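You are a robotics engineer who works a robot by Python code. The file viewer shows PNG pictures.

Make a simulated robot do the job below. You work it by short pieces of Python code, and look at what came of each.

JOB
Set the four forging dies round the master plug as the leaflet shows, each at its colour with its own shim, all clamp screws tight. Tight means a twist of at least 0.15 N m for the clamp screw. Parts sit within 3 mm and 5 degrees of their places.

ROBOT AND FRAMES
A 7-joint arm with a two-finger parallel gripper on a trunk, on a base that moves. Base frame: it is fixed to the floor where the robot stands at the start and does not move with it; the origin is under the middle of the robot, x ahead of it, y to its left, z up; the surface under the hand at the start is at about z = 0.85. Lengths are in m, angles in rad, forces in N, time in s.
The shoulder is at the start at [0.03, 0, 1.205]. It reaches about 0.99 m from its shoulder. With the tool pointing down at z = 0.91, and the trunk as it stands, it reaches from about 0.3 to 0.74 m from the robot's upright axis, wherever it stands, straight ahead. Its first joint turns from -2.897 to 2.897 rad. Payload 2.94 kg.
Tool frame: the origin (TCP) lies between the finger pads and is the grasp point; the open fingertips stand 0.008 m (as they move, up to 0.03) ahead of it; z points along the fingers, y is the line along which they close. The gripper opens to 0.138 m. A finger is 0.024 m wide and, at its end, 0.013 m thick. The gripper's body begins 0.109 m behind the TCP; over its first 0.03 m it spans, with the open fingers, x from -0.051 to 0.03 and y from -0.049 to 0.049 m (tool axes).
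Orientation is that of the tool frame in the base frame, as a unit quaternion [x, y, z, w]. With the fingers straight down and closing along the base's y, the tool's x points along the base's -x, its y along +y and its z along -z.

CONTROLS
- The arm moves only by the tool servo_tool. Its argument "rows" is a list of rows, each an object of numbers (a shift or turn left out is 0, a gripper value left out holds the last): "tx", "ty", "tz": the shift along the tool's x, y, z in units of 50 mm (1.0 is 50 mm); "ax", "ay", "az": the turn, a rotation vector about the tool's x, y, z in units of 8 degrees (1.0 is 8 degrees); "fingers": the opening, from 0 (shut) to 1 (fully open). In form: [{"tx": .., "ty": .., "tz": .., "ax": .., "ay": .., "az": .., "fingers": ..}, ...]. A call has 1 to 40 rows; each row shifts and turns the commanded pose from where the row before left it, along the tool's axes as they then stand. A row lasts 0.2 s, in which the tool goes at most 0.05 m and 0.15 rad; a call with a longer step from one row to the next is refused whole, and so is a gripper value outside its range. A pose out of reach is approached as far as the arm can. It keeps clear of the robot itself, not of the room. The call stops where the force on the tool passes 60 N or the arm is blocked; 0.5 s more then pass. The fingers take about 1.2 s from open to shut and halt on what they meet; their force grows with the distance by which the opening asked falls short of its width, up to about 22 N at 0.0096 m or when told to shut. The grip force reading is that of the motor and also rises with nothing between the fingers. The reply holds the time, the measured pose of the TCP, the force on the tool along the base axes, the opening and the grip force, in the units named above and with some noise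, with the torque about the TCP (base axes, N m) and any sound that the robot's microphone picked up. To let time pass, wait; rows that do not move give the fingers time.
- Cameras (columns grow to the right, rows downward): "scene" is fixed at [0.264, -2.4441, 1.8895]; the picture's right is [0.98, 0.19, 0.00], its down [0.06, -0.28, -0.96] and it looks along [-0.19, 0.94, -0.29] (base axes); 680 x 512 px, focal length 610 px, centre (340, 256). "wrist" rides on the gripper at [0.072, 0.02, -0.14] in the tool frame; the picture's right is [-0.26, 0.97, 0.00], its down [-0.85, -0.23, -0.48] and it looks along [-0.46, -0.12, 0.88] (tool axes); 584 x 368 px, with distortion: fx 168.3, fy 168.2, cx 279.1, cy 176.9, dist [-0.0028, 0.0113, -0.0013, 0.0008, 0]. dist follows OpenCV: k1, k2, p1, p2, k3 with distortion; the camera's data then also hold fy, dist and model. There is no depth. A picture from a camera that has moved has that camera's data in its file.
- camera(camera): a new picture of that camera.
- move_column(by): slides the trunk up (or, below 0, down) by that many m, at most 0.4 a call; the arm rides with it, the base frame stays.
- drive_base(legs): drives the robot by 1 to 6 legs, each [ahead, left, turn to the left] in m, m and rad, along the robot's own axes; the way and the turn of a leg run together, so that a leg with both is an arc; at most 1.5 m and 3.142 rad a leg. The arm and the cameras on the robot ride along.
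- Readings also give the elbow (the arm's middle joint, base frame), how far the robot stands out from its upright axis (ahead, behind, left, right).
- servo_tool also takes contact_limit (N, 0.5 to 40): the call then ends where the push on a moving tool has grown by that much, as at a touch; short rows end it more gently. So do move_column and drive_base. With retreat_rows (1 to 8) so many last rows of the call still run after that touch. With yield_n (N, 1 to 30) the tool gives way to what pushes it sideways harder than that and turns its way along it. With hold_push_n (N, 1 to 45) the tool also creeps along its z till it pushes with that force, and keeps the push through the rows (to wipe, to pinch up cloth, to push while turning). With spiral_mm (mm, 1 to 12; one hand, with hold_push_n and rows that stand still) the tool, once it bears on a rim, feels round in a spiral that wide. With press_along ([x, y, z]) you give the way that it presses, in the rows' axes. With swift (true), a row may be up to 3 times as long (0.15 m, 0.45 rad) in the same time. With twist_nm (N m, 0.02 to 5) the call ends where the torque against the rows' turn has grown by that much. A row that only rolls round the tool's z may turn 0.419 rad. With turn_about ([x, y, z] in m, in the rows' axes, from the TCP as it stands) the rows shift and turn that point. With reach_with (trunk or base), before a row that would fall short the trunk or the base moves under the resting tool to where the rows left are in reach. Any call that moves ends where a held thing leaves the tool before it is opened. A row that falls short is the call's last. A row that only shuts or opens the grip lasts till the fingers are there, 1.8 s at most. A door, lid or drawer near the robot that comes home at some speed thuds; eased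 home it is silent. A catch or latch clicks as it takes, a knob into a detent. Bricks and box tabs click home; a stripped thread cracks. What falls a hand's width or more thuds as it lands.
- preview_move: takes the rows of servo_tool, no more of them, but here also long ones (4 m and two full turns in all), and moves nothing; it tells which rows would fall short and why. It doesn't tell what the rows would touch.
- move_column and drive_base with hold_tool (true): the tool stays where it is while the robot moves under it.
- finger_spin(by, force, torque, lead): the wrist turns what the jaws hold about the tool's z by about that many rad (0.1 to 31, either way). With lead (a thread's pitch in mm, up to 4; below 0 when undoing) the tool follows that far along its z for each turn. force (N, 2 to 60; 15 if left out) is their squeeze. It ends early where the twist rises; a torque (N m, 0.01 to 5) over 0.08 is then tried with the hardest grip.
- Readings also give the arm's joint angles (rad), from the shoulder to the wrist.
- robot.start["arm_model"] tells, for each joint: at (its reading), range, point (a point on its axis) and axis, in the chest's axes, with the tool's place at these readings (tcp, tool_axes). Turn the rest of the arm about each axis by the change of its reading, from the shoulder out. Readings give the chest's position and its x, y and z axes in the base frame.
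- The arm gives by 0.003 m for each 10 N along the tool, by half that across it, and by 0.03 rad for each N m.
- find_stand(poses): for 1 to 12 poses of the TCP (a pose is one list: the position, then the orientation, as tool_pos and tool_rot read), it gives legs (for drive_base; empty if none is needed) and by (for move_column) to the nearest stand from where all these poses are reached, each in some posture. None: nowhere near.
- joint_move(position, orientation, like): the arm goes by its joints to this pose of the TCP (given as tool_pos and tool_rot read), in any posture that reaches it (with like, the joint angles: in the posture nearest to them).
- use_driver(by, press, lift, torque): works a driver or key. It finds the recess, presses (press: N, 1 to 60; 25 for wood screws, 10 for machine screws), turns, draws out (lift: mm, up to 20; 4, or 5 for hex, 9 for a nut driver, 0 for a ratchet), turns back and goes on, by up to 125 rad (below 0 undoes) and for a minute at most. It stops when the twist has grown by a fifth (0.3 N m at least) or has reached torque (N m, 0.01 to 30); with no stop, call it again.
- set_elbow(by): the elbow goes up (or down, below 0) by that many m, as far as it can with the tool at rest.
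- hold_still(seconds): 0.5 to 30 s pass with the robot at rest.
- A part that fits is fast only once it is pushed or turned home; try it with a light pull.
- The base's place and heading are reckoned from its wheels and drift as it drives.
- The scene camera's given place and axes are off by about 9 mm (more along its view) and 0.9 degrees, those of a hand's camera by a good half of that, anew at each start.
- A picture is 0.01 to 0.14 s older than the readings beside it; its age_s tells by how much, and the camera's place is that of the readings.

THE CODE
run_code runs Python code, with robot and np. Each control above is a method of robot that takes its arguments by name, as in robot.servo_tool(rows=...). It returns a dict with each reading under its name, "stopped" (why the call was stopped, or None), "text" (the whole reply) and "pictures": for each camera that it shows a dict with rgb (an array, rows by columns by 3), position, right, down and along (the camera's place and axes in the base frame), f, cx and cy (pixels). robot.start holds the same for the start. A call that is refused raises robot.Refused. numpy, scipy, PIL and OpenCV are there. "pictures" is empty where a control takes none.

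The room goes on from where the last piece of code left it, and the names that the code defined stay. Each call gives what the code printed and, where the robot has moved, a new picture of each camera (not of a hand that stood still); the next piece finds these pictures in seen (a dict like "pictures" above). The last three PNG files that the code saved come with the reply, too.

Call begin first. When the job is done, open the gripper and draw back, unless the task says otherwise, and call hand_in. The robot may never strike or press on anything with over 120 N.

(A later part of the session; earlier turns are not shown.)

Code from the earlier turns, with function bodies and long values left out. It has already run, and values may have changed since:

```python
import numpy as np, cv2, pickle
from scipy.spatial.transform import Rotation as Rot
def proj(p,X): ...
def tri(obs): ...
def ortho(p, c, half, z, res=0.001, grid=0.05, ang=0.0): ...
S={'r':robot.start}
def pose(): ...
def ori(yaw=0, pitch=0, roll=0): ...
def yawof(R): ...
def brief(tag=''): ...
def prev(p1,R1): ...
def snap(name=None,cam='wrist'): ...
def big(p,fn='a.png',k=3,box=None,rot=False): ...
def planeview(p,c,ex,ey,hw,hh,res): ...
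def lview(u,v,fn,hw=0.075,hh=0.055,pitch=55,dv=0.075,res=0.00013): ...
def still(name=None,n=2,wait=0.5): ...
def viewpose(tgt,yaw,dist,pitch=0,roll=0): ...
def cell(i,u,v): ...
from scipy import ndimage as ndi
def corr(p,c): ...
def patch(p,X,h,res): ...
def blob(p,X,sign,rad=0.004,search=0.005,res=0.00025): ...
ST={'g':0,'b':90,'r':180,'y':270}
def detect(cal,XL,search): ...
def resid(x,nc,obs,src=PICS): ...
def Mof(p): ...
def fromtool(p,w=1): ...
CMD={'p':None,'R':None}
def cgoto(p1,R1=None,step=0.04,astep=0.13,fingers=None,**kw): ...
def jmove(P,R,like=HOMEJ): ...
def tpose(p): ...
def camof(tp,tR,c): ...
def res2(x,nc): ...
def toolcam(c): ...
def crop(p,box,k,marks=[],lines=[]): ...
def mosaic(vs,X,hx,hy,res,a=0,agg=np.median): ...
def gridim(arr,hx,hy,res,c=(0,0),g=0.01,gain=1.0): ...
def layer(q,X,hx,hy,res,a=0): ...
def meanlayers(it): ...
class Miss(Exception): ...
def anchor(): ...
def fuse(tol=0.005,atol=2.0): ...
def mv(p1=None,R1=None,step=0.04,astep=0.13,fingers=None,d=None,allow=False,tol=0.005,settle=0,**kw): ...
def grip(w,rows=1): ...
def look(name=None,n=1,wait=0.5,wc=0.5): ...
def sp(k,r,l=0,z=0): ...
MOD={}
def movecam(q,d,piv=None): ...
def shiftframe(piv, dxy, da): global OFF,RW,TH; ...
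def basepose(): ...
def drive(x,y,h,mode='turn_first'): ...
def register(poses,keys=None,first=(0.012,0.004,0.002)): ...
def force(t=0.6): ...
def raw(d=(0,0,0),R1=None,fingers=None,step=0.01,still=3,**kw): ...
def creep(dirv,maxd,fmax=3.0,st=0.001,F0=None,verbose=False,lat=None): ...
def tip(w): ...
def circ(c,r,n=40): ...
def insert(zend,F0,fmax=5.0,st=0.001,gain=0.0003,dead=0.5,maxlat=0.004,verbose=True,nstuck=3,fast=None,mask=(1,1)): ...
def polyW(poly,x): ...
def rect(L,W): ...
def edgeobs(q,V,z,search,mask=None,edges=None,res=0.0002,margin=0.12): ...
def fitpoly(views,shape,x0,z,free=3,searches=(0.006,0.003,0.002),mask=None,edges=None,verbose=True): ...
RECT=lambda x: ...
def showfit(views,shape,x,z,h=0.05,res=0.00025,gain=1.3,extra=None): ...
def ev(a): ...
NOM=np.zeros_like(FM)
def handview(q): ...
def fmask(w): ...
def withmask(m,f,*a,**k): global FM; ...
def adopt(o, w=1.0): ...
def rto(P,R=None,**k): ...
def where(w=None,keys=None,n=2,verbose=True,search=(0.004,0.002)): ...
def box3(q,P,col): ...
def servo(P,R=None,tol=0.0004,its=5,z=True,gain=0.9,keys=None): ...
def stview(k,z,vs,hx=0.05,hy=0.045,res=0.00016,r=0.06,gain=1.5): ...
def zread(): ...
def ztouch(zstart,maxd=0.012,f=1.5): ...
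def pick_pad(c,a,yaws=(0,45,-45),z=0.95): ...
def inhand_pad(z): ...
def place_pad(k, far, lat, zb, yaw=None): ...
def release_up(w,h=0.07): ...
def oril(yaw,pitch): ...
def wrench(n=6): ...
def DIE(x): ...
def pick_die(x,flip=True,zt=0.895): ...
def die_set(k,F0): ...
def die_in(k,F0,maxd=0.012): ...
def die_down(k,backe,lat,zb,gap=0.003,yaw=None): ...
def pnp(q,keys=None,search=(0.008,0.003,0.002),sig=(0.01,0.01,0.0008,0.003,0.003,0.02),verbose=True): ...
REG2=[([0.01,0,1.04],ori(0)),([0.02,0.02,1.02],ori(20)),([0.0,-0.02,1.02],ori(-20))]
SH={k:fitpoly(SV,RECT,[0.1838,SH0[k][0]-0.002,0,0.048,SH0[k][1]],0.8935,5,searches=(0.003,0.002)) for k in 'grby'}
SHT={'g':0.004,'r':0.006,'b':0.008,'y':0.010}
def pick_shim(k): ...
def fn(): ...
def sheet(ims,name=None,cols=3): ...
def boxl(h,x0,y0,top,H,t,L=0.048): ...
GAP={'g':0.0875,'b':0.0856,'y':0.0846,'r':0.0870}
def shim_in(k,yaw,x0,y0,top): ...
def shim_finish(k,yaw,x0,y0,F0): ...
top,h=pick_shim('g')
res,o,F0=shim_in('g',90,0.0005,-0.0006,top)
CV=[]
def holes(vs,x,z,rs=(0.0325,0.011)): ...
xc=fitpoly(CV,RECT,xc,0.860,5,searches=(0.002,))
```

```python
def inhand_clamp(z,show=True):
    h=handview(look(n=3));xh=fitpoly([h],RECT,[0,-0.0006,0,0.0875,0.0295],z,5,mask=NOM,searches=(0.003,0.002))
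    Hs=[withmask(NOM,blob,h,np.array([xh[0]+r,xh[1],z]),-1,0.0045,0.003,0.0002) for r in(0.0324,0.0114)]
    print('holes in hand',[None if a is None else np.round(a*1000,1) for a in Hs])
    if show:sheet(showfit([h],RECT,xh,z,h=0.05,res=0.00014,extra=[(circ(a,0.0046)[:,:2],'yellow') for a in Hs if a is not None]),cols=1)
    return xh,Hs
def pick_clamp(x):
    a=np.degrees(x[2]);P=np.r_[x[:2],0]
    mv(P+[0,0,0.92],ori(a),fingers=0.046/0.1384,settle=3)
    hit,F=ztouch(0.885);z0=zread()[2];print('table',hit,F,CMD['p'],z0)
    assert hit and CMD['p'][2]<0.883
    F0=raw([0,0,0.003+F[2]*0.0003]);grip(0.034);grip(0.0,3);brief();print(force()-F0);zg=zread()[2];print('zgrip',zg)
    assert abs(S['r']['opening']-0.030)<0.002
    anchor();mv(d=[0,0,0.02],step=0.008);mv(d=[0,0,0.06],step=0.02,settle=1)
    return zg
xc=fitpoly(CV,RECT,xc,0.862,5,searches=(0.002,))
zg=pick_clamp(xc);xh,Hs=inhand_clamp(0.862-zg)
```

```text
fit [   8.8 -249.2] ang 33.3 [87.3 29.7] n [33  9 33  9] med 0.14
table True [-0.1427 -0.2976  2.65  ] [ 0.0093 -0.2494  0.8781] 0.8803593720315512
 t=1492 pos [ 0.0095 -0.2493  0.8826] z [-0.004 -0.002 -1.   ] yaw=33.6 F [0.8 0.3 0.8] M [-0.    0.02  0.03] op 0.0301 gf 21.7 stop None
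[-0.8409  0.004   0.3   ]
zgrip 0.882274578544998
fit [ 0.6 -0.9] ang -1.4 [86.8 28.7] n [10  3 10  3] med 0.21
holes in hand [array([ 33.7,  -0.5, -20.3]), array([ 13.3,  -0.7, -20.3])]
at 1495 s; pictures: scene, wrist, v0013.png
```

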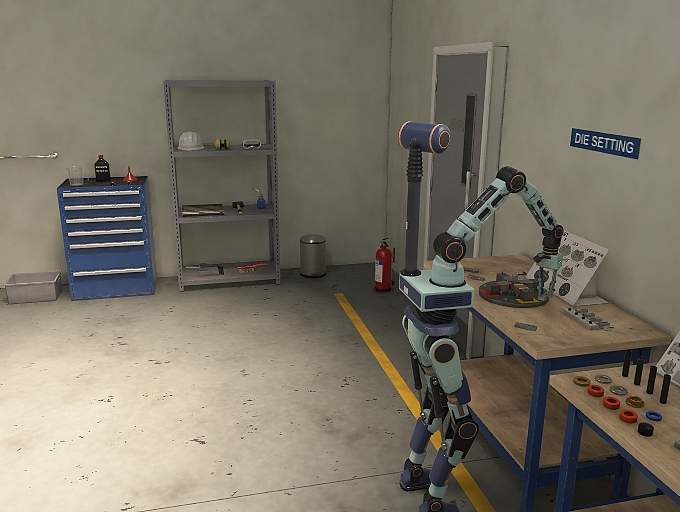

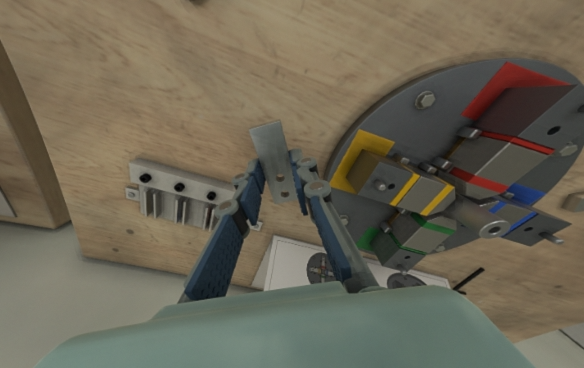

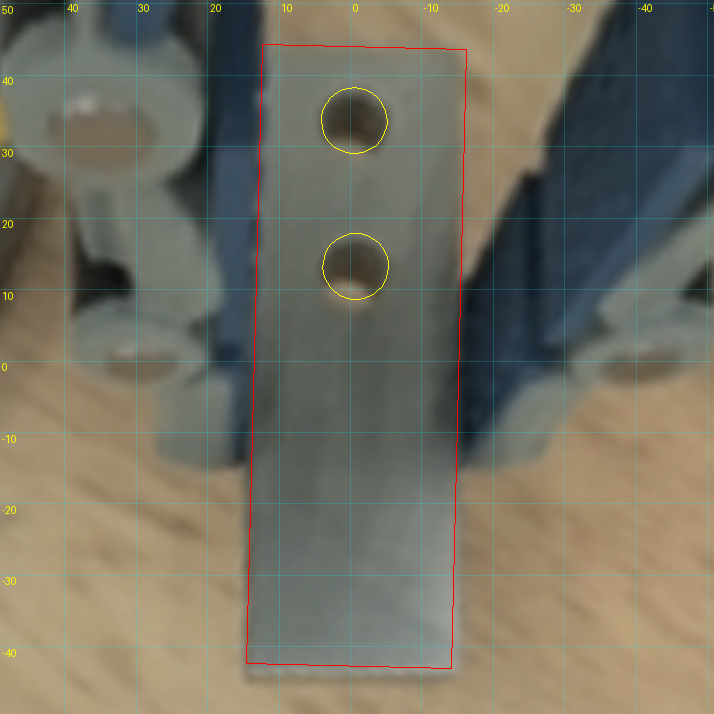

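```python
def clamp_on(k,hx,hy,zb,yaw=None):
    yaw=ST[k] if yaw is None else yaw
    P=sp(k,0.1249-hx,-hy)
    mv(P+[0,0,1.03],ori(yaw),step=0.025,astep=0.08);mv(P+[0,0,0.938+zb],step=0.015,settle=2)
    o=servo(P+[0,0,0.9365+zb],ori(yaw));F0=force(2.0)
    ims=stview(k,o['tool'][0][2]-zb+0.012,[o],hx=0.05,hy=0.03,r=0.09,res=0.00014)
    res=insert(CMD['p'][2]-0.023,F0,fmax=4,verbose=True,gain=0.00025,dead=0.8);print(res)
    o=where();print('bottom',o['tool'][0][2]-zb);ims+=stview(k,o['tool'][0][2]-zb+0.012,[o],hx=0.05,hy=0.03,r=0.09,res=0.00014);sheet(ims,cols=2)
    return res,o,F0
mv([0.01,-0.24,1.03],step=0.025);mv([0.0,-0.15,1.03],ori(-40),step=0.025,astep=0.08)
KEYS=[k for k in MOD if k.endswith('hole') or k.endswith('dowel') or k.startswith('bolt')]
def drop_marks(k):
    global KEYS
    KEYS=[a for a in KEYS if a not in(k+'hole',k+'dowel')]
drop_marks('y')
res,o,F0=clamp_on('y',0.0328,-0.0004,0.0323)
```

```text
where: good 15 true [  1.6 -92.4 970.9] read [  1.6 -92.8 970.7] cmd [  0.5 -92.2 970.3] yaw -90.17 z [ 0.0038  0.0021 -1.    ]
where: good 16 true [  0.5 -92.1 968.8] read [  0.2 -92.8 970. ] cmd [ -0.6 -91.9 968.4] yaw -90.16 z [ 0.0032  0.0014 -1.    ]
    [ -0.6 -91.9 967.4] [-0.1  0.1 -0.1]
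    [ -0.6 -91.9 966.4] [ 0.1  0.  -0. ]
    [ -0.6 -91.9 965.4] [ 0.   0.2 -0.3]
    [ -0.6 -91.9 964.4] [ 0.4  0.3 -0.5]
    [ -0.6 -91.9 963.4] [0.4 1.3 0.7]
    [ -0.5 -91.6 962.4] [-0.1  1.5  1.7]
    [ -0.5 -91.2 961.4] [0.  1.3 1.5]
    [ -0.5 -90.9 960.4] [ 0.1  1.4 -0.4]
    [ -0.5 -90.5 959.4] [ 0.2  0.3 -0.1]
    [ -0.5 -90.5 958.4] [ 0.1  0.6 -0.1]
    [ -0.5 -90.5 957.4] [-0.1  0.4 -0.1]
    [ -0.5 -90.5 956.4] [0.1 0.2 0.2]
    [ -0.5 -90.5 955.4] [0.3 0.3 0.1]
    [ -0.5 -90.5 954.4] [ 0.2  0.3 -0.4]
    [ -0.5 -90.5 953.4] [ 0.4 -0.2  0.2]
    [ -0.5 -90.5 952.4] [0.6 0.8 0.2]
    [ -0.3 -90.3 951.4] [ 0.4  0.2 -0.2]
    [ -0.3 -90.3 950.4] [ 0.1  0.4 -0. ]
    [ -0.3 -90.3 949.4] [-0.2  0.2  0.9]
    [ -0.3 -90.3 948.4] [ 0.2 -0.2  4. ]
('stuck', array([ 0.1642, -0.1896,  4.05  ]))
where: good 15 true [  0.4 -91.2 949.9] read [ -0.3 -91.4 949.7] cmd [ -0.3 -90.3 948.4] yaw -90.17 z [ 0.0026  0.0057 -1.    ]
bottom 0.9176483899228904
at 1532 s; pictures: scene, wrist, v0014.png
```

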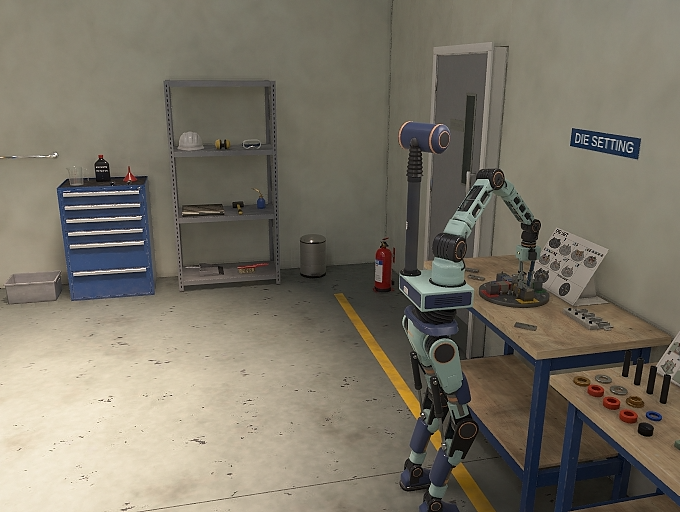

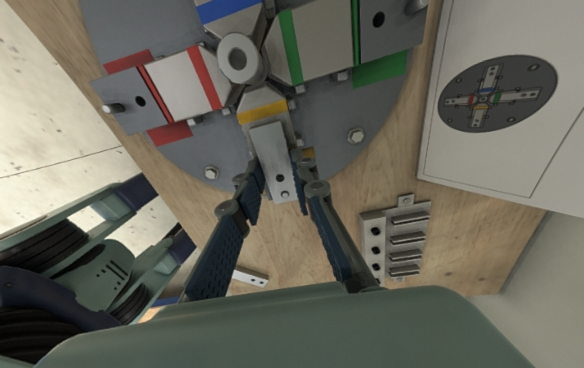

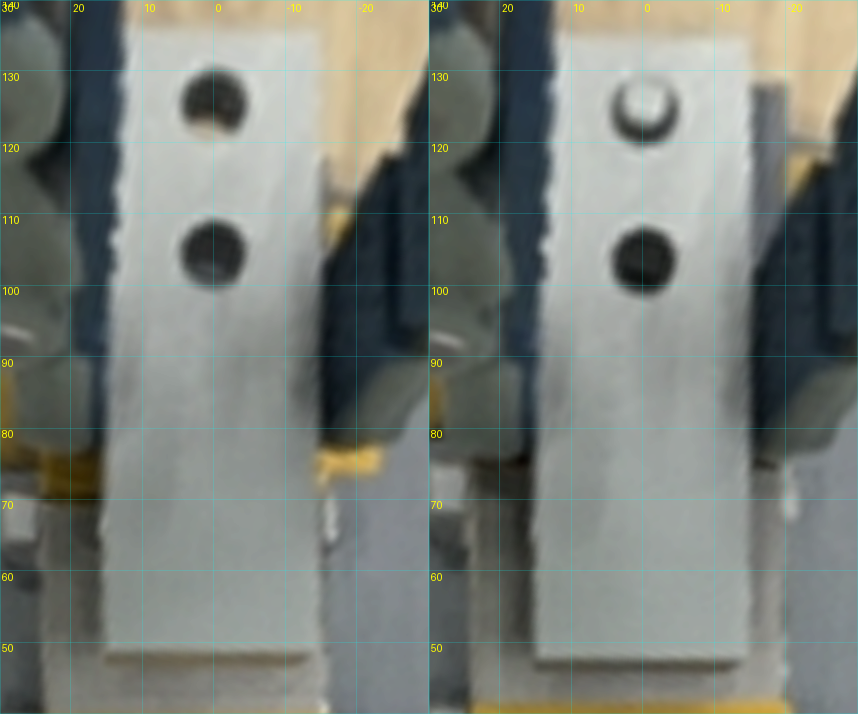

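```python
def clamp_release(k,yaw=None):
    yaw=ST[k] if yaw is None else yaw
    raw([0,0,0.0008]);grip(0.042,2);anchor();mv(d=[0,0,0.04],step=0.012);mv(d=[0,0,0.0],fingers=1,settle=4)
    mv(sp(k,0.10,0,0.99));vs=[where(n=3)]
    # camera straight over the screw hole
    y2=yaw-90 if yaw>0 else yaw+90
    R=ori(y2);mv(sp(k,0.1036,0,0)-R.apply([0.0698,0.0222,0])+[0,0,1.0],R);vs.append(where(n=3))
    for o in vs:
        b=blob(o,sp(k,0.1036,0,0.930),-1,0.0045,0.003,0.0002);print('screw hole',None if b is None else np.round(1000*Rot.from_euler('z',-ST[k],degrees=True).apply(b),2))
    sheet(stview(k,0.930,vs,hx=0.05,hy=0.03,r=0.09,res=0.00014),cols=2)
clamp_release('y')
def measure_clamp(c,a,dys=(0,50,-50)):
    vs=[]
    for dy in dys:
        mv([c[0],c[1],0.94],ori(a+dy),fingers=1);vs.append(look(n=2))
    x=fitpoly(vs,RECT,[c[0],c[1],np.radians(a),0.0875,0.0297],0.862,3,searches=(0.008,0.004,0.002));x=fitpoly(vs,RECT,x,0.862,5,searches=(0.002,))
    H=holes(vs,x,0.862);sheet(showfit(vs,RECT,x,0.862,h=0.05,res=0.00022))
    assert abs(x[3]-0.0875)<0.002 and abs(x[4]-0.0297)<0.0015
    return x
mv([-0.02,-0.2,1.02],ori(-20));mv([-0.13,-0.36,1.0],ori(-46))
xc=measure_clamp([-0.145,-0.366],-46)
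```

```text
where: good 20 true [ -0.  -99.6 989.4] read [ -0.9 -99.7 989.5] cmd [ -0.1 -99.8 989.9] yaw -90.20 z [ 0.0028 -0.0043 -1.    ]
where: good 23 true [ -70.2  -79.9 1000.7] read [ -71.8  -79.7 1001.4] cmd [ -70.2  -80.9 1000.3] yaw -179.82 z [ 0.0032  0.0019 -1.    ]
screw hole [103.14  -0.27 930.  ]
screw hole [103.04  -0.45 930.  ]
fit [-146.4 -365.7] ang -43.1 [87.5 29.7] n [33  9 33  9] med 0.38
fit [-146.4 -365.7] ang -43.1 [87.  29.6] n [33  9 33  9] med 0.31
hole [-0.1228 -0.3875  0.8637] along 32.1 lat 0.2 [array([-0.3,  0.1]), array([ 0.5, -0.2]), array([0.4, 0.2])]
hole [-0.138  -0.3733  0.8636] along 11.3 lat 0.2 [array([-0.4, -0. ]), array([ 0.5, -0.1]), array([0.4, 0.2])]
at 1555 s; pictures: scene, wrist, v0015.png, v0016.png
```

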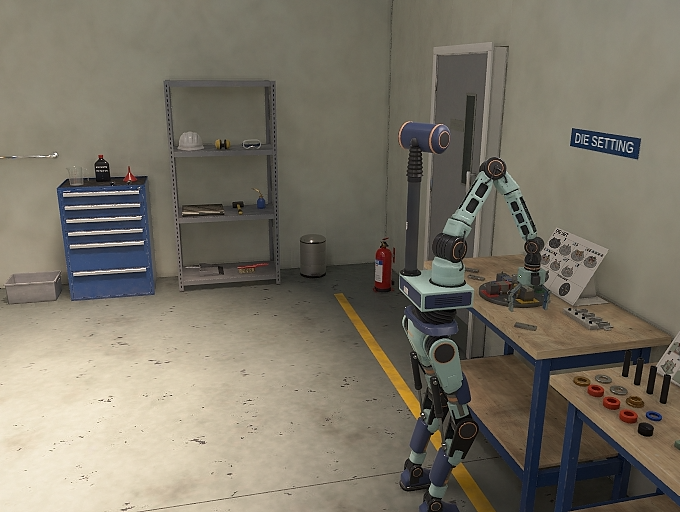

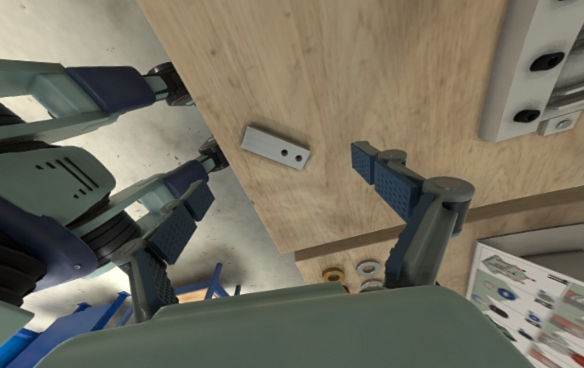

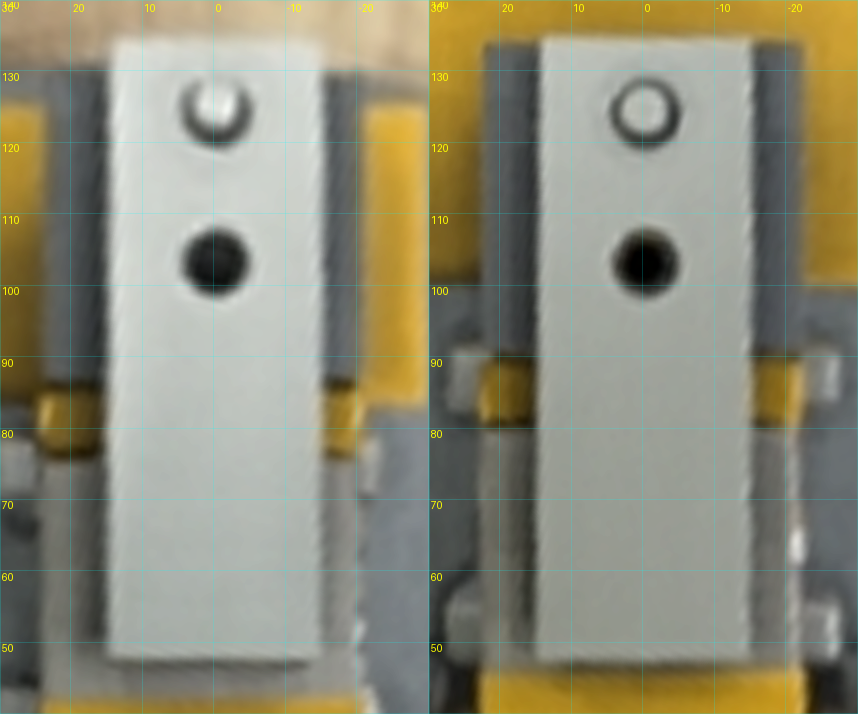

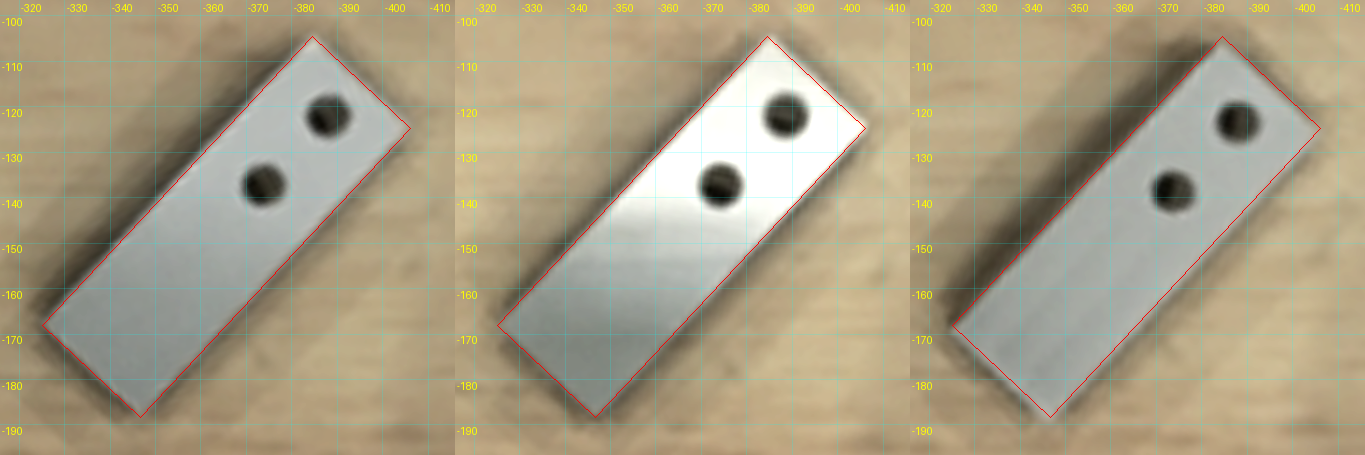

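```python
def pick_clamp(x):
    a=np.degrees(x[2]);P=np.r_[x[:2],0]
    mv(P+[0,0,0.92],ori(a),fingers=0.046/0.1384,settle=3)
    hit,F=ztouch(0.885);z0=zread()[2];print('table',hit,F,CMD['p'],z0)
    assert hit and CMD['p'][2]<0.883
    F0=raw([0,0,0.003+F[2]*0.0003]);grip(0.034);grip(0.0,3);brief();print(force()-F0);zg=zread()[2];print('zgrip',zg)
    assert abs(S['r']['opening']-0.030)<0.002
    xh,Hs=inhand_clamp(0.862-zg,False)
    anchor();mv(d=[0,0,0.02],step=0.008);mv(d=[0,0,0.06],step=0.02,settle=1)
    inhand_clamp(0.862-zg)
    return zg,Hs
zg,Hs=pick_clamp(xc)
hx=(Hs[0][0]+Hs[1][0]+0.0211)/2;hy=(Hs[0][1]+Hs[1][1])/2;print(hx,hy)
mv([-0.13,-0.33,1.03],ori(-20),step=0.025,astep=0.08);mv([-0.1,-0.2,1.03],ori(70),step=0.025,astep=0.1);mv([-0.09,-0.05,1.03],ori(140),step=0.025,astep=0.1)
drop_marks('r')
res,o,F0=clamp_on('r',hx,hy,zg-0.85,yaw=179.95)
```

```text
table True [ 0.7401 -0.3993  1.52  ] [-0.1462 -0.3654  0.8791] 0.8791631460449472
 t=1569 pos [-0.1455 -0.3656  0.8823] z [ 0.001  0.002 -1.   ] yaw=-43.0 F [-0.5  0.3  0. ] M [-0.07 -0.05  0.  ] op 0.0303 gf 21.4 stop None
[-0.4923  0.2915  0.36  ]
zgrip 0.8828080146823537
fit [-0.2 -0.6] ang -0.4 [87.4 29.7] n [11  3 11  3] med 0.06
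holes in hand [array([ 33.1,  -0.5, -20.8]), array([ 12.1,  -0.4, -20.8])]
fit [-1.8 -0.4] ang -1.7 [88.5 29.1] n [11  3 11  3] med 0.19
holes in hand [array([ 32.6,  -0.4, -20.8]), array([ 12. ,  -0.5, -20.8])]
0.03315836293364635 -0.0004347820304498811
where: good 13 true [-91.4  -1.6 971.6] read [-92.1  -1.5 971.5] cmd [-91.7  -0.6 970.9] yaw -179.96 z [-0.0036 -0.0041 -1.    ]
where: good 12 true [-92.2  -0.6 969.5] read [-92.5  -0.9 970.2] cmd [-92.    0.5 968.9] yaw -179.95 z [-0.0041 -0.0042 -1.    ]
where: good 12 true [-90.9   0.2 969.6] read [-92.1   0.2 969.6] cmd [-91.6   0.7 968.9] yaw -179.97 z [-0.0035 -0.004  -1.    ]
where: good 12 true [-92.   -0.6 968.8] read [-92.9  -0.6 968.5] cmd [-92.3   0.1 968.9] yaw -179.95 z [-0.0035 -0.0036 -1.    ]
    [-92.3   0.1 967.9] [ 0.1  0.2 -0.4]
    [-92.3   0.1 966.9] [ 0.1 -0.1 -0. ]
    [-92.3   0.1 965.9] [-0.1  0.1 -0.4]
    [-92.3   0.1 964.9] [0.  0.  0.2]
    [-92.3   0.1 963.9] [ 0.   0.1 -0.1]
    [-92.3   0.1 962.9] [ 0.  -0.1 -0.2]
    [-92.3   0.1 961.9] [-0.1  0.1 -0.5]
    [-92.3   0.1 960.9] [-0.3  0.  -0.4]
    [-92.3   0.1 959.9] [ 0.5  0.2 -0.2]
    [-92.3   0.1 958.9] [ 0.2 -0.  -0.3]
    [-92.3   0.1 957.9] [-0.2  0.3  0.1]
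    [-92.3   0.1 956.9] [0.3 0.4 0.1]
    [-92.3   0.1 955.9] [ 0.2 -0.1 -0.2]
    [-92.3   0.1 954.9] [0.4 0.1 1. ]
    [-92.3   0.1 953.9] [-0.5  0.   1.9]
    [-92.3   0.1 952.9] [-0.5 -0.4  3.7]
    [-92.3   0.1 951.9] [-0.2  0.3  4.5]
('stuck', array([-0.1844,  0.3324,  4.47  ]))
where: good 12 true [-91.5  -0.6 952.9] read [-92.8  -0.4 952.3] cmd [-92.3   0.1 951.9] yaw -179.94 z [ 0.0003 -0.001  -1.    ]
bottom 0.9200939719936079
at 1611 s; pictures: scene, wrist, v0017.png, v0018.png
```

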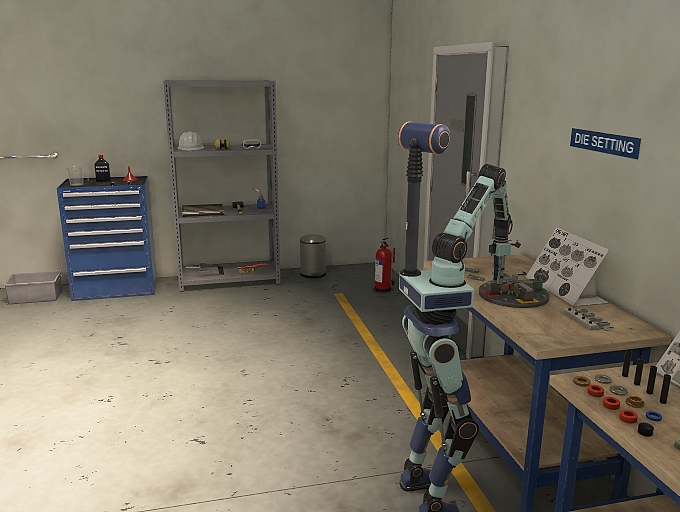

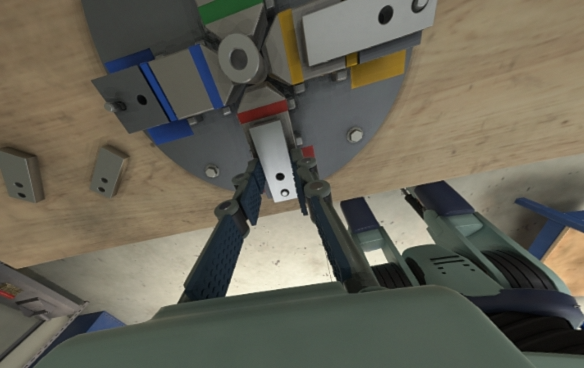

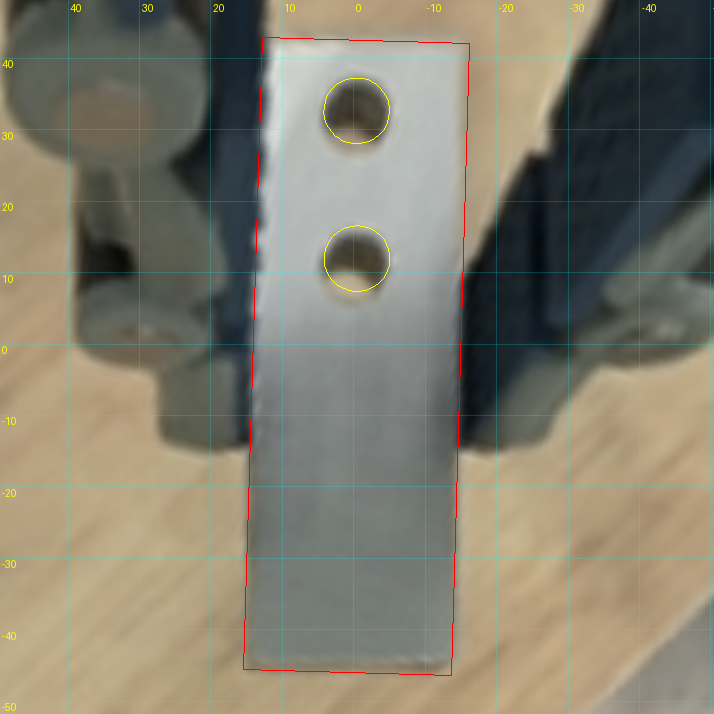

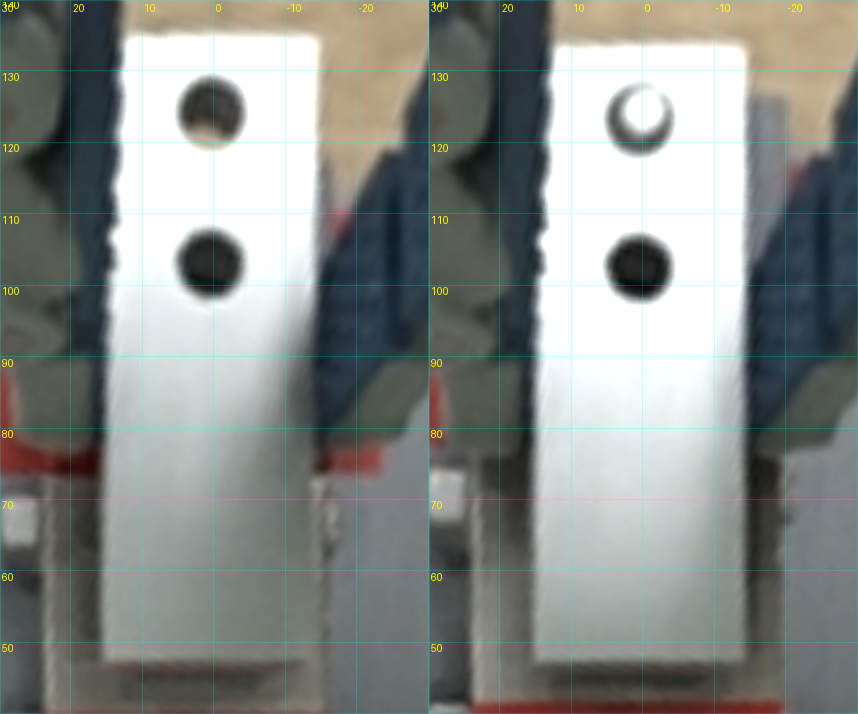

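```python
clamp_release('r',179.95)
mv([-0.04,-0.03,1.05],ori(30));mv([-0.03,-0.2,1.07],ori(0))
drive(-0.53,0.02,0)
register(REG2,keys=KEYS,first=(0.015,0.004,0.002))
mv([-0.05,0.2,1.03],ori(70));q=look();
gridim(layer(q,np.array([-0.05,0.33,0.862]),0.08,0.13,0.0003)[...,:3],0.08,0.13,0.0003,(-0.05,0.33),gain=1.2).save(fn())
```

```text
where: good 17 true [-100.1   -1.3  990.1] read [-100.7   -0.3  989.7] cmd [-100.1   -0.1  990. ] yaw -179.91 z [-0.0011 -0.0021 -1.    ]
where: good 22 true [ -81.6   69.3 1001.2] read [ -82.4   68.9 1002.6] cmd [ -81.4   69.5 1000.5] yaw 89.96 z [-0.0075  0.0013 -1.    ]
screw hole [103.28   0.31 930.  ]
screw hole [103.22   0.45 930.  ]
base [-0.529   0.0343  0.0039] None [0.537, 0.283, 0.286, 0.283]
pnp n=7/109 good=31 med=0.17/0.14 d mm [ 0.7 -5.7 -0.5] deg [-0.11  0.07  0.03]
pnp n=6/100 good=29 med=0.11/0.14 d mm [ 0.1  1.1 -0.5] deg [-0.09  0.06  0.03]
pnp n=6/110 good=27 med=0.22/0.11 d mm [ 0.2 -0.3 -1. ] deg [-0.07  0.08  0.05]
base [-0.5284  0.0285  0.005 ]
at 1637 s; pictures: scene, wrist, v0019.png, v0020.png
```

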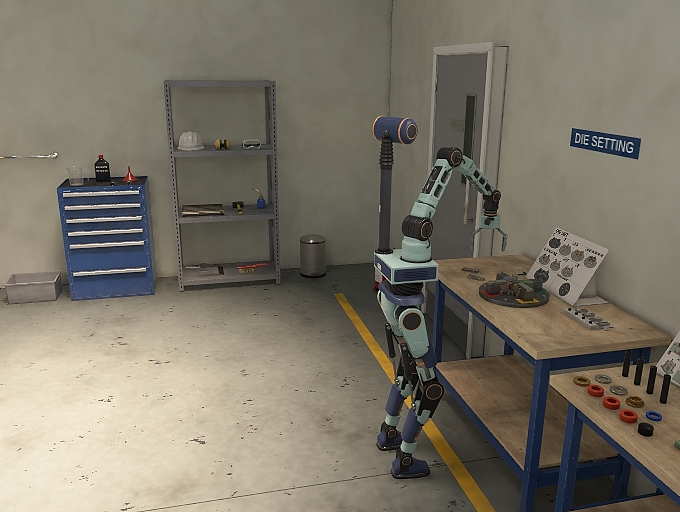

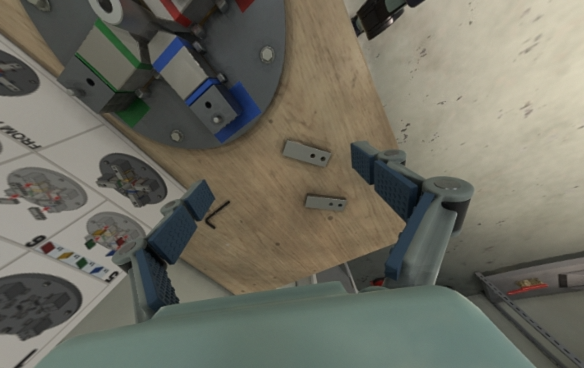

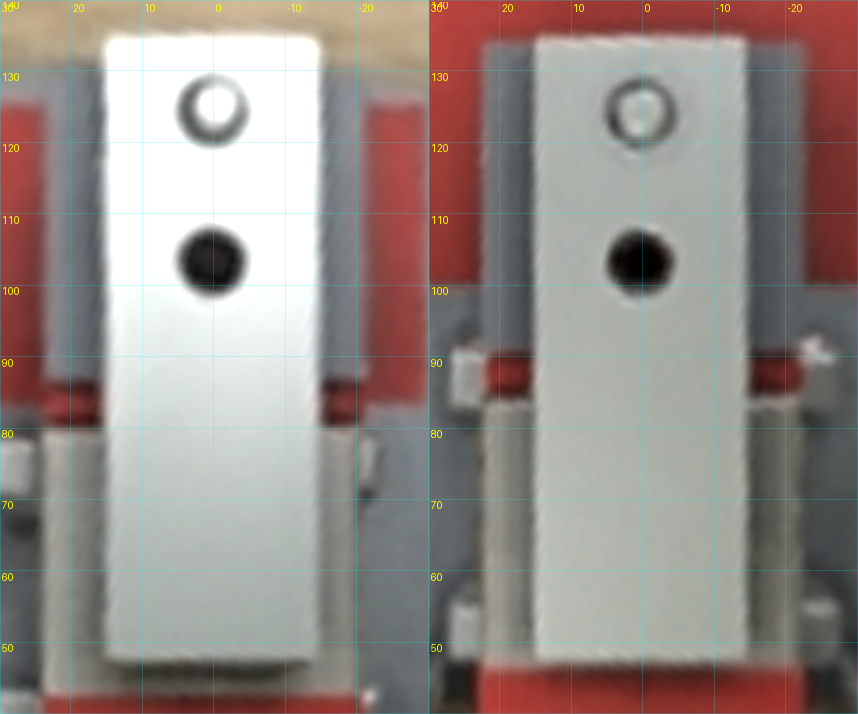

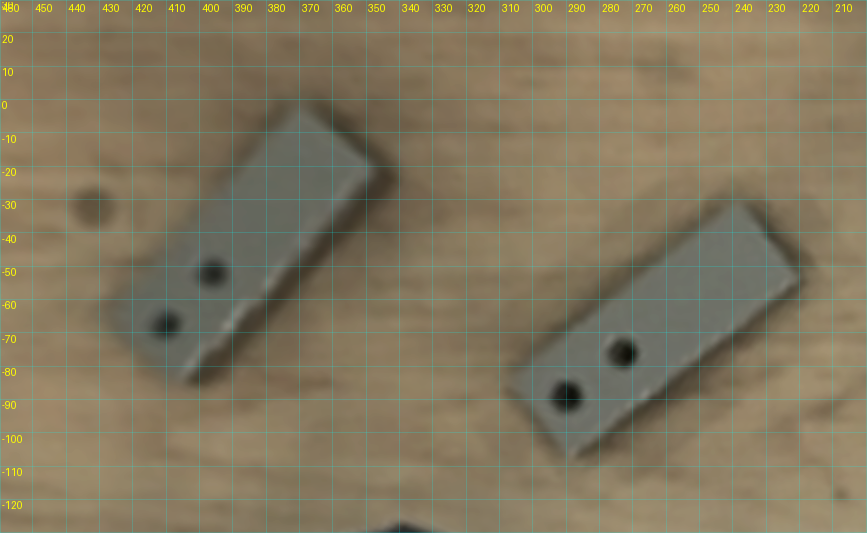

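```python
mv([-0.069,0.264,1.0],ori(128))
xc=measure_clamp([-0.069,0.264],128,dys=(0,-45,-90))
zg,Hs=pick_clamp(xc)
hx=(Hs[0][0]+Hs[1][0]+0.0211)/2;hy=(Hs[0][1]+Hs[1][1])/2;print(hx,hy)
mv([-0.06,0.25,1.03],ori(120),step=0.02,astep=0.08)
drop_marks('b')
res,o,F0=clamp_on('b',hx,hy,zg-0.85+0.001,yaw=90)
```

```text
fit [-68.5 263.5] ang 128.0 [87.5 29.7] n [33  9 33  9] med 0.15
fit [-68.5 263.5] ang 128.0 [87.3 30. ] n [33  9 33  9] med 0.18
hole [-0.089   0.2898  0.8612] along 33.4 lat -0.0 [array([-0.2,  0.1]), array([ 0.1, -0.2]), array([-0.1,  0. ])]
hole [-0.076   0.2731  0.8612] along 12.2 lat -0.1 [array([-0.1,  0.1]), array([ 0.1, -0.2]), array([-0.1,  0.1])]
table True [-0.3958 -0.1322  2.73  ] [-0.0683  0.2634  0.8782] 0.8795257331394162
 t=1661 pos [-0.0685  0.2633  0.8834] z [ 0.003  0.    -1.   ] yaw=128.0 F [0.7 0.5 0.5] M [ 0.07  0.02 -0.03] op 0.0301 gf 21.7 stop None
[0.1204 0.5299 0.65  ]
zgrip 0.8831387811442908
fit [ 0.2 -0.6] ang -0.7 [87.5 29.4] n [11  3 11  3] med 0.11
holes in hand [array([ 33.3,  -0.2, -21.1]), array([ 12.4,  -0.2, -21.1])]
fit [-0.6 -0.7] ang -0.4 [89.1 29.2] n [11  3 11  2] med 0.17
holes in hand [array([ 34.1,  -0.2, -21.1]), array([ 13.7,  -0.4, -21.1])]
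0.03342300616870961 -0.00018668912584477926
STOP t=1667 pos [-0.0599  0.2517  1.0315] z [ 0.    -0.003 -1.   ] yaw=119.9 F [0.7 0.6 0.3] M [ 0.02 -0.01  0.  ] op 0.0 gf 17.5 stop stopped in row 1: the held thing left the tool; the commanded pose is now the measured one
Traceback (most recent call last):
  File "code90", line 8, in <module>
    res,o,F0=clamp_on('b',hx,hy,zg-0.85+0.001,yaw=90)
             ~~~~~~~~^^^^^^^^^^^^^^^^^^^^^^^^^^^^^^^^
  File "code86", line 5, in clamp_on
    mv(P+[0,0,1.03],ori(yaw),step=0.025,astep=0.08);mv(P+[0,0,0.938+zb],step=0.015,settle=2)
    ~~^^^^^^^^^^^^^^^^^^^^^^^^^^^^^^^^^^^^^^^^^^^^^
  File "code24", line 23, in mv
    if not allow: brief('STOP');raise Miss(r['stopped'])
                                ^^^^^^^^^^^^^^^^^^^^^^^^
Miss: stopped in row 1: the held thing left the tool; the commanded pose is now the measured one
at 1667 s; pictures: scene, wrist, v0021.png, v0022.png
```

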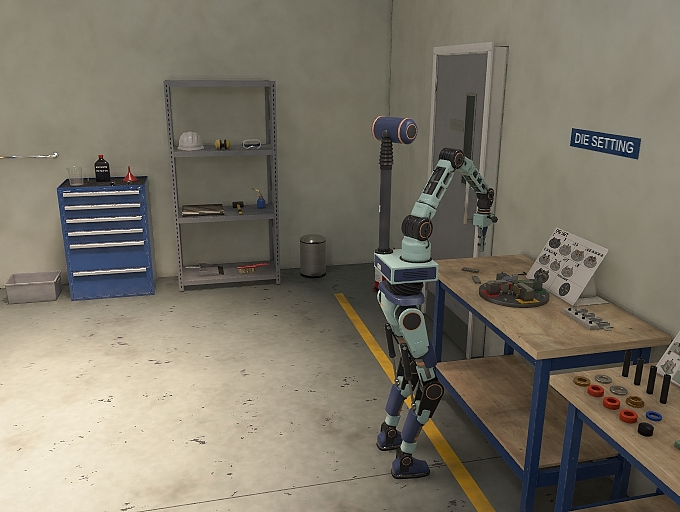

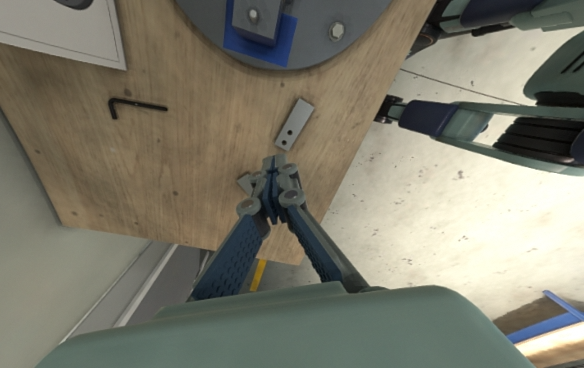

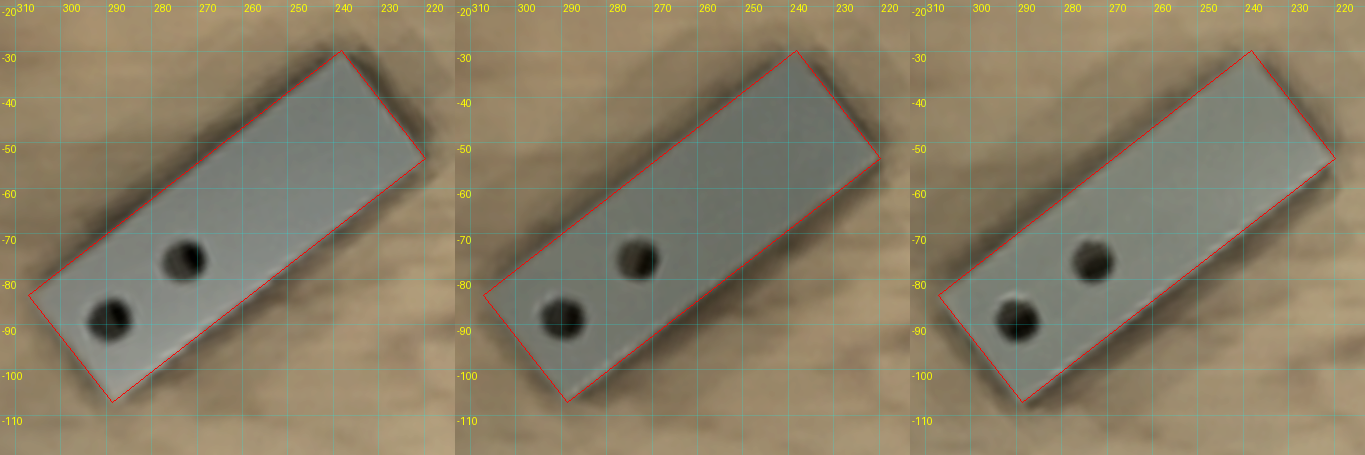

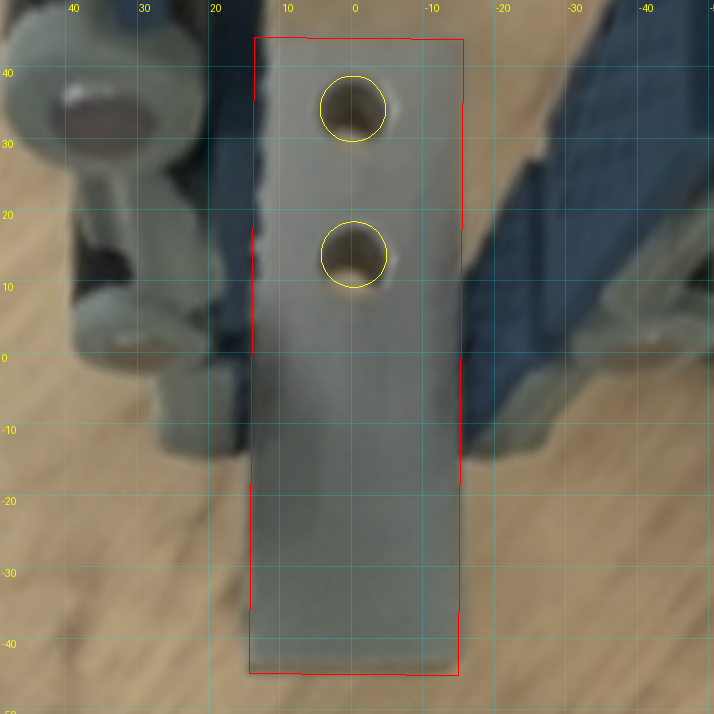

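```python
print(S['r']['text'])
mv([-0.06,0.25,1.03],ori(100),fingers=1,settle=4);q=look(n=2)
gridim(layer(q,np.array([-0.03,0.28,0.862]),0.13,0.17,0.0003)[...,:3],0.13,0.17,0.0003,(-0.03,0.28),gain=1.2).save(fn())
```

```text
time_s: 1666.6
tool_pos: [0.3867, 0.6282, 1.0315]
tool_rot: [0.955, -0.297, 0.001, 0.001]
contact_force: [0.4, 0.9, 0.3]
moment: [0.02, 0.0, 0.0]
opening: 0.0
grip_force: 17.5
joint angles: [-0.424, 0.517, 0.056, 1.763, -0.038, 0.864, -1.59]
elbow: [0.2169, 0.3913, 1.501]
joints allow a turn about the tool's z of: [5.411, -2.269]
trunk travel left (down, up): [-0.428, 0.026]
robot x, y, heading: [0.0602, 0.2247, 0.451]
stands out: [0.528, 0.283, 0.287, 0.283]
chest position: [0.0585, 0.2221, 1.2079]
chest axes: [[0.9004, 0.4352, 0.0001], [-0.4352, 0.9004, -0.0005], [-0.0003, 0.0004, 1.0]]
stopped in row 1: the held thing left the tool; the commanded pose is now the measured one
at 1669 s; pictures: scene, wrist, v0023.png
```

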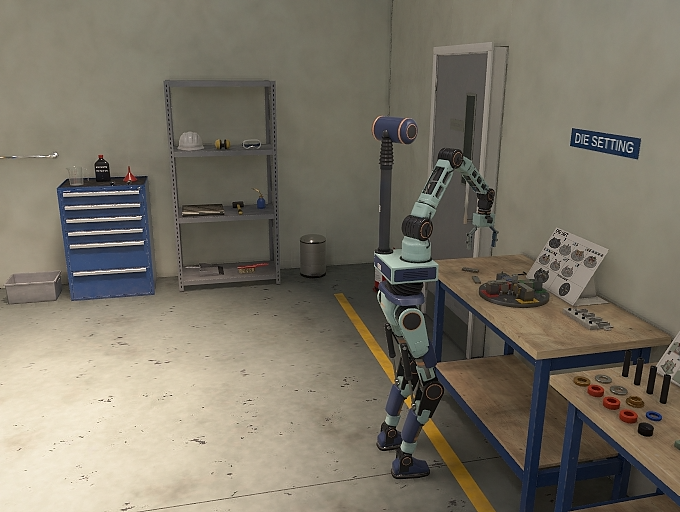

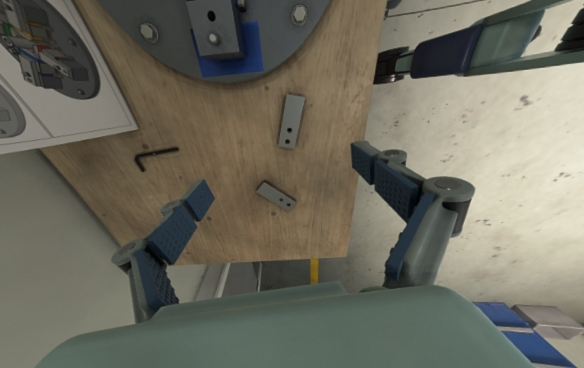

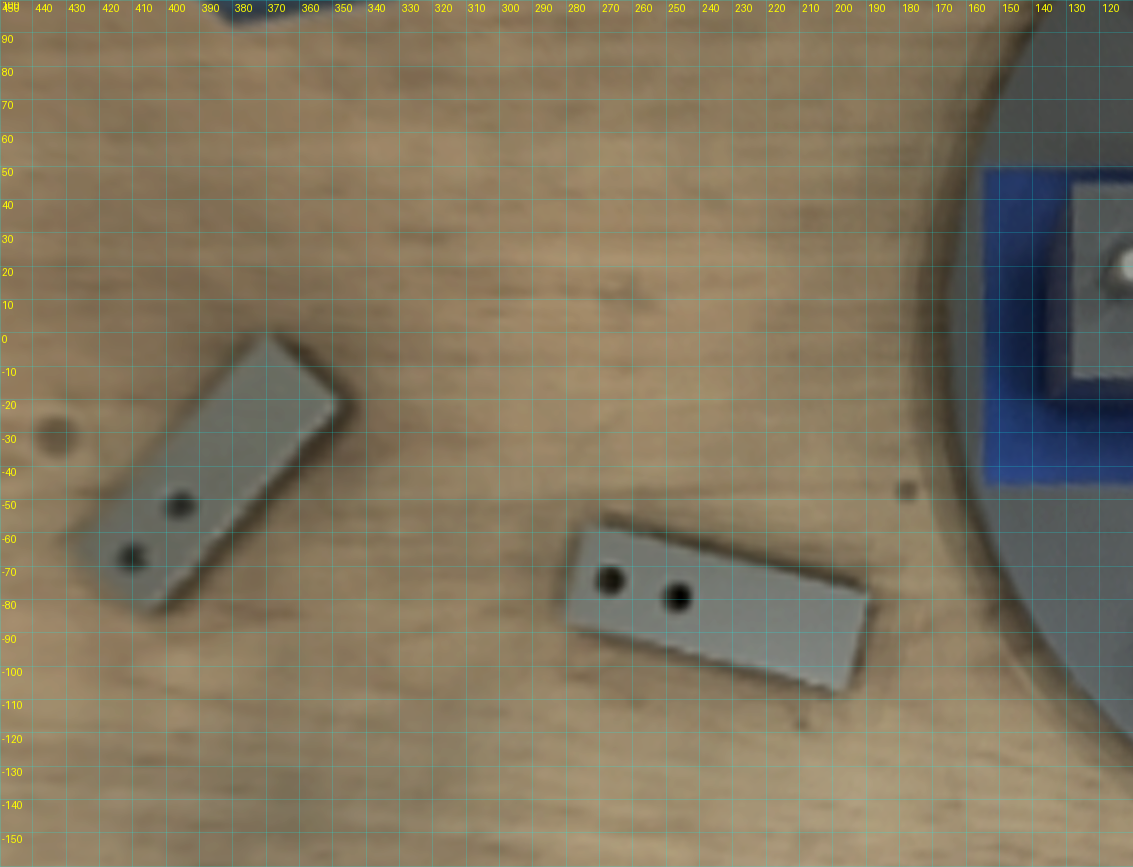

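```python
xc=measure_clamp([-0.0825,0.2355],76,dys=(0,45,-35))
def hand_track(z,ref=None):
    h=handview(look(n=2));im=np.array(ortho(h,(0.0,0.0),(0.055,0.011),z,0.0002,grid=0),float).mean(2)
    pr=im[:,[8,12,16,-16,-12,-8]].mean(1);pc=im[:,45:65].mean(1);xs=0.055-(np.arange(len(pr))+.5)*0.0002
    g=ndi.gaussian_filter1d(pc,2.5,order=1);out=[]
    for x0 in(0.0378,0.0166):   # far rims of the two holes
        m=np.where(abs(xs-x0)<0.005)[0];k=m[np.argmin(g[m])];dk=0.5*(g[k-1]-g[k+1])/(g[k-1]-2*g[k]+g[k+1]);out.append(xs[k]-dk*0.0002)
    return np.round(np.array(out)*1000,2)
a=np.degrees(xc[2]);P=np.r_[xc[:2],0]-0.001*ev(a)
mv(P+[0,0,0.92],ori(a),fingers=0.046/0.1384,settle=3)
hit,F=ztouch(0.885);z0=zread()[2];print('table',hit,F,CMD['p'],z0);assert hit and CMD['p'][2]<0.883
F0=raw([0,0,0.0006+F[2]*0.0003]);grip(0.034);grip(0.0,3);brief();print(force()-F0);zg=zread()[2];print('zgrip',zg)
xh,Hs=inhand_clamp(0.862-zg,False);zh=0.862-zg
print('ref',hand_track(zh));anchor()
for d,dy,st in [([0,0,0.008],0,0.003),([0,0,0.0],0,0.003),([0,0,0.015],0,0.02),([0,0,-0.015],0,0.02),([0.02,0.02,0],0,0.02),([-0.02,-0.02,0],0,0.02),([0,0,0],15,0.02),([0,0,0],-15,0.02),([0,0,0.015],0,0.02),([0,0,-0.015],0,0.02)]:
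    mv(d=d,R1=Rot.from_euler('z',dy,degrees=True)*CMD['R'],step=st,astep=0.08);print(d,dy,hand_track(zh),S['r']['opening'],S['r']['grip_force'],force()[2])
```

```text
fit [-81.7 234.6] ang 75.9 [87.5 29.7] n [33  9 33  9] med 0.17
fit [-81.7 234.6] ang 75.9 [87.5 30. ] n [33  9 33  9] med 0.17
hole [-0.0735  0.2668  0.8609] along 33.2 lat -0.1 [array([0. , 0.1]), array([ 0. , -0.1]), array([0., 0.])]
hole [-0.0787  0.2464  0.8611] along 12.1 lat -0.0 [array([0.1, 0.2]), array([ 0. , -0.1]), array([-0., -0.])]
table True [-0.3463 -0.3997  2.13  ] [-0.0824  0.234   0.8788] 0.8794857471652383
 t=1689 pos [-0.083   0.2337  0.8794] z [-0.002 -0.001 -1.   ] yaw=76.3 F [-0.5  0.3  0.1] M [-0.02  0.01 -0.02] op 0.0301 gf 21.9 stop None
[-0.4307  0.3279  0.07  ]
zgrip 0.8797235730724574
fit [ 1.2 -0.7] ang -1.0 [87.5 28.9] n [11  3 11  3] med 0.20
holes in hand [array([ 34. ,  -0.1, -17.7]), array([ 12.9,  -0.2, -17.7])]
ref [38.69 17.46]
[0, 0, 0.008] 0 [38.72 17.43] 0.0301 21.8 -2.5099999999999993
[0, 0, 0.0] 0 [38.72 17.45] 0.0301 22.1 -2.6099999999999994
[0, 0, 0.015] 0 [38.72 17.41] 0.0301 21.9 -2.5099999999999993
[0, 0, -0.015] 0 [38.74 17.5 ] 0.0301 21.7 -2.8099999999999996
[0.02, 0.02, 0] 0 [38.81 17.46] 0.0301 21.9 -2.5499999999999994
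[-0.02, -0.02, 0] 0 [38.72 17.48] 0.0301 21.5 -2.5399999999999996
[0, 0, 0] 15 [38.8  17.54] 0.0301 22.0 -1.9899999999999998
[0, 0, 0] -15 [38.72 17.41] 0.0301 22.3 -2.1899999999999995
[0, 0, 0.015] 0 [38.75 17.4 ] 0.0301 22.3 -2.0999999999999996
[0, 0, -0.015] 0 [38.74 17.43] 0.0301 22.0 -2.1499999999999995
at 1709 s; pictures: scene, wrist, v0024.png
```

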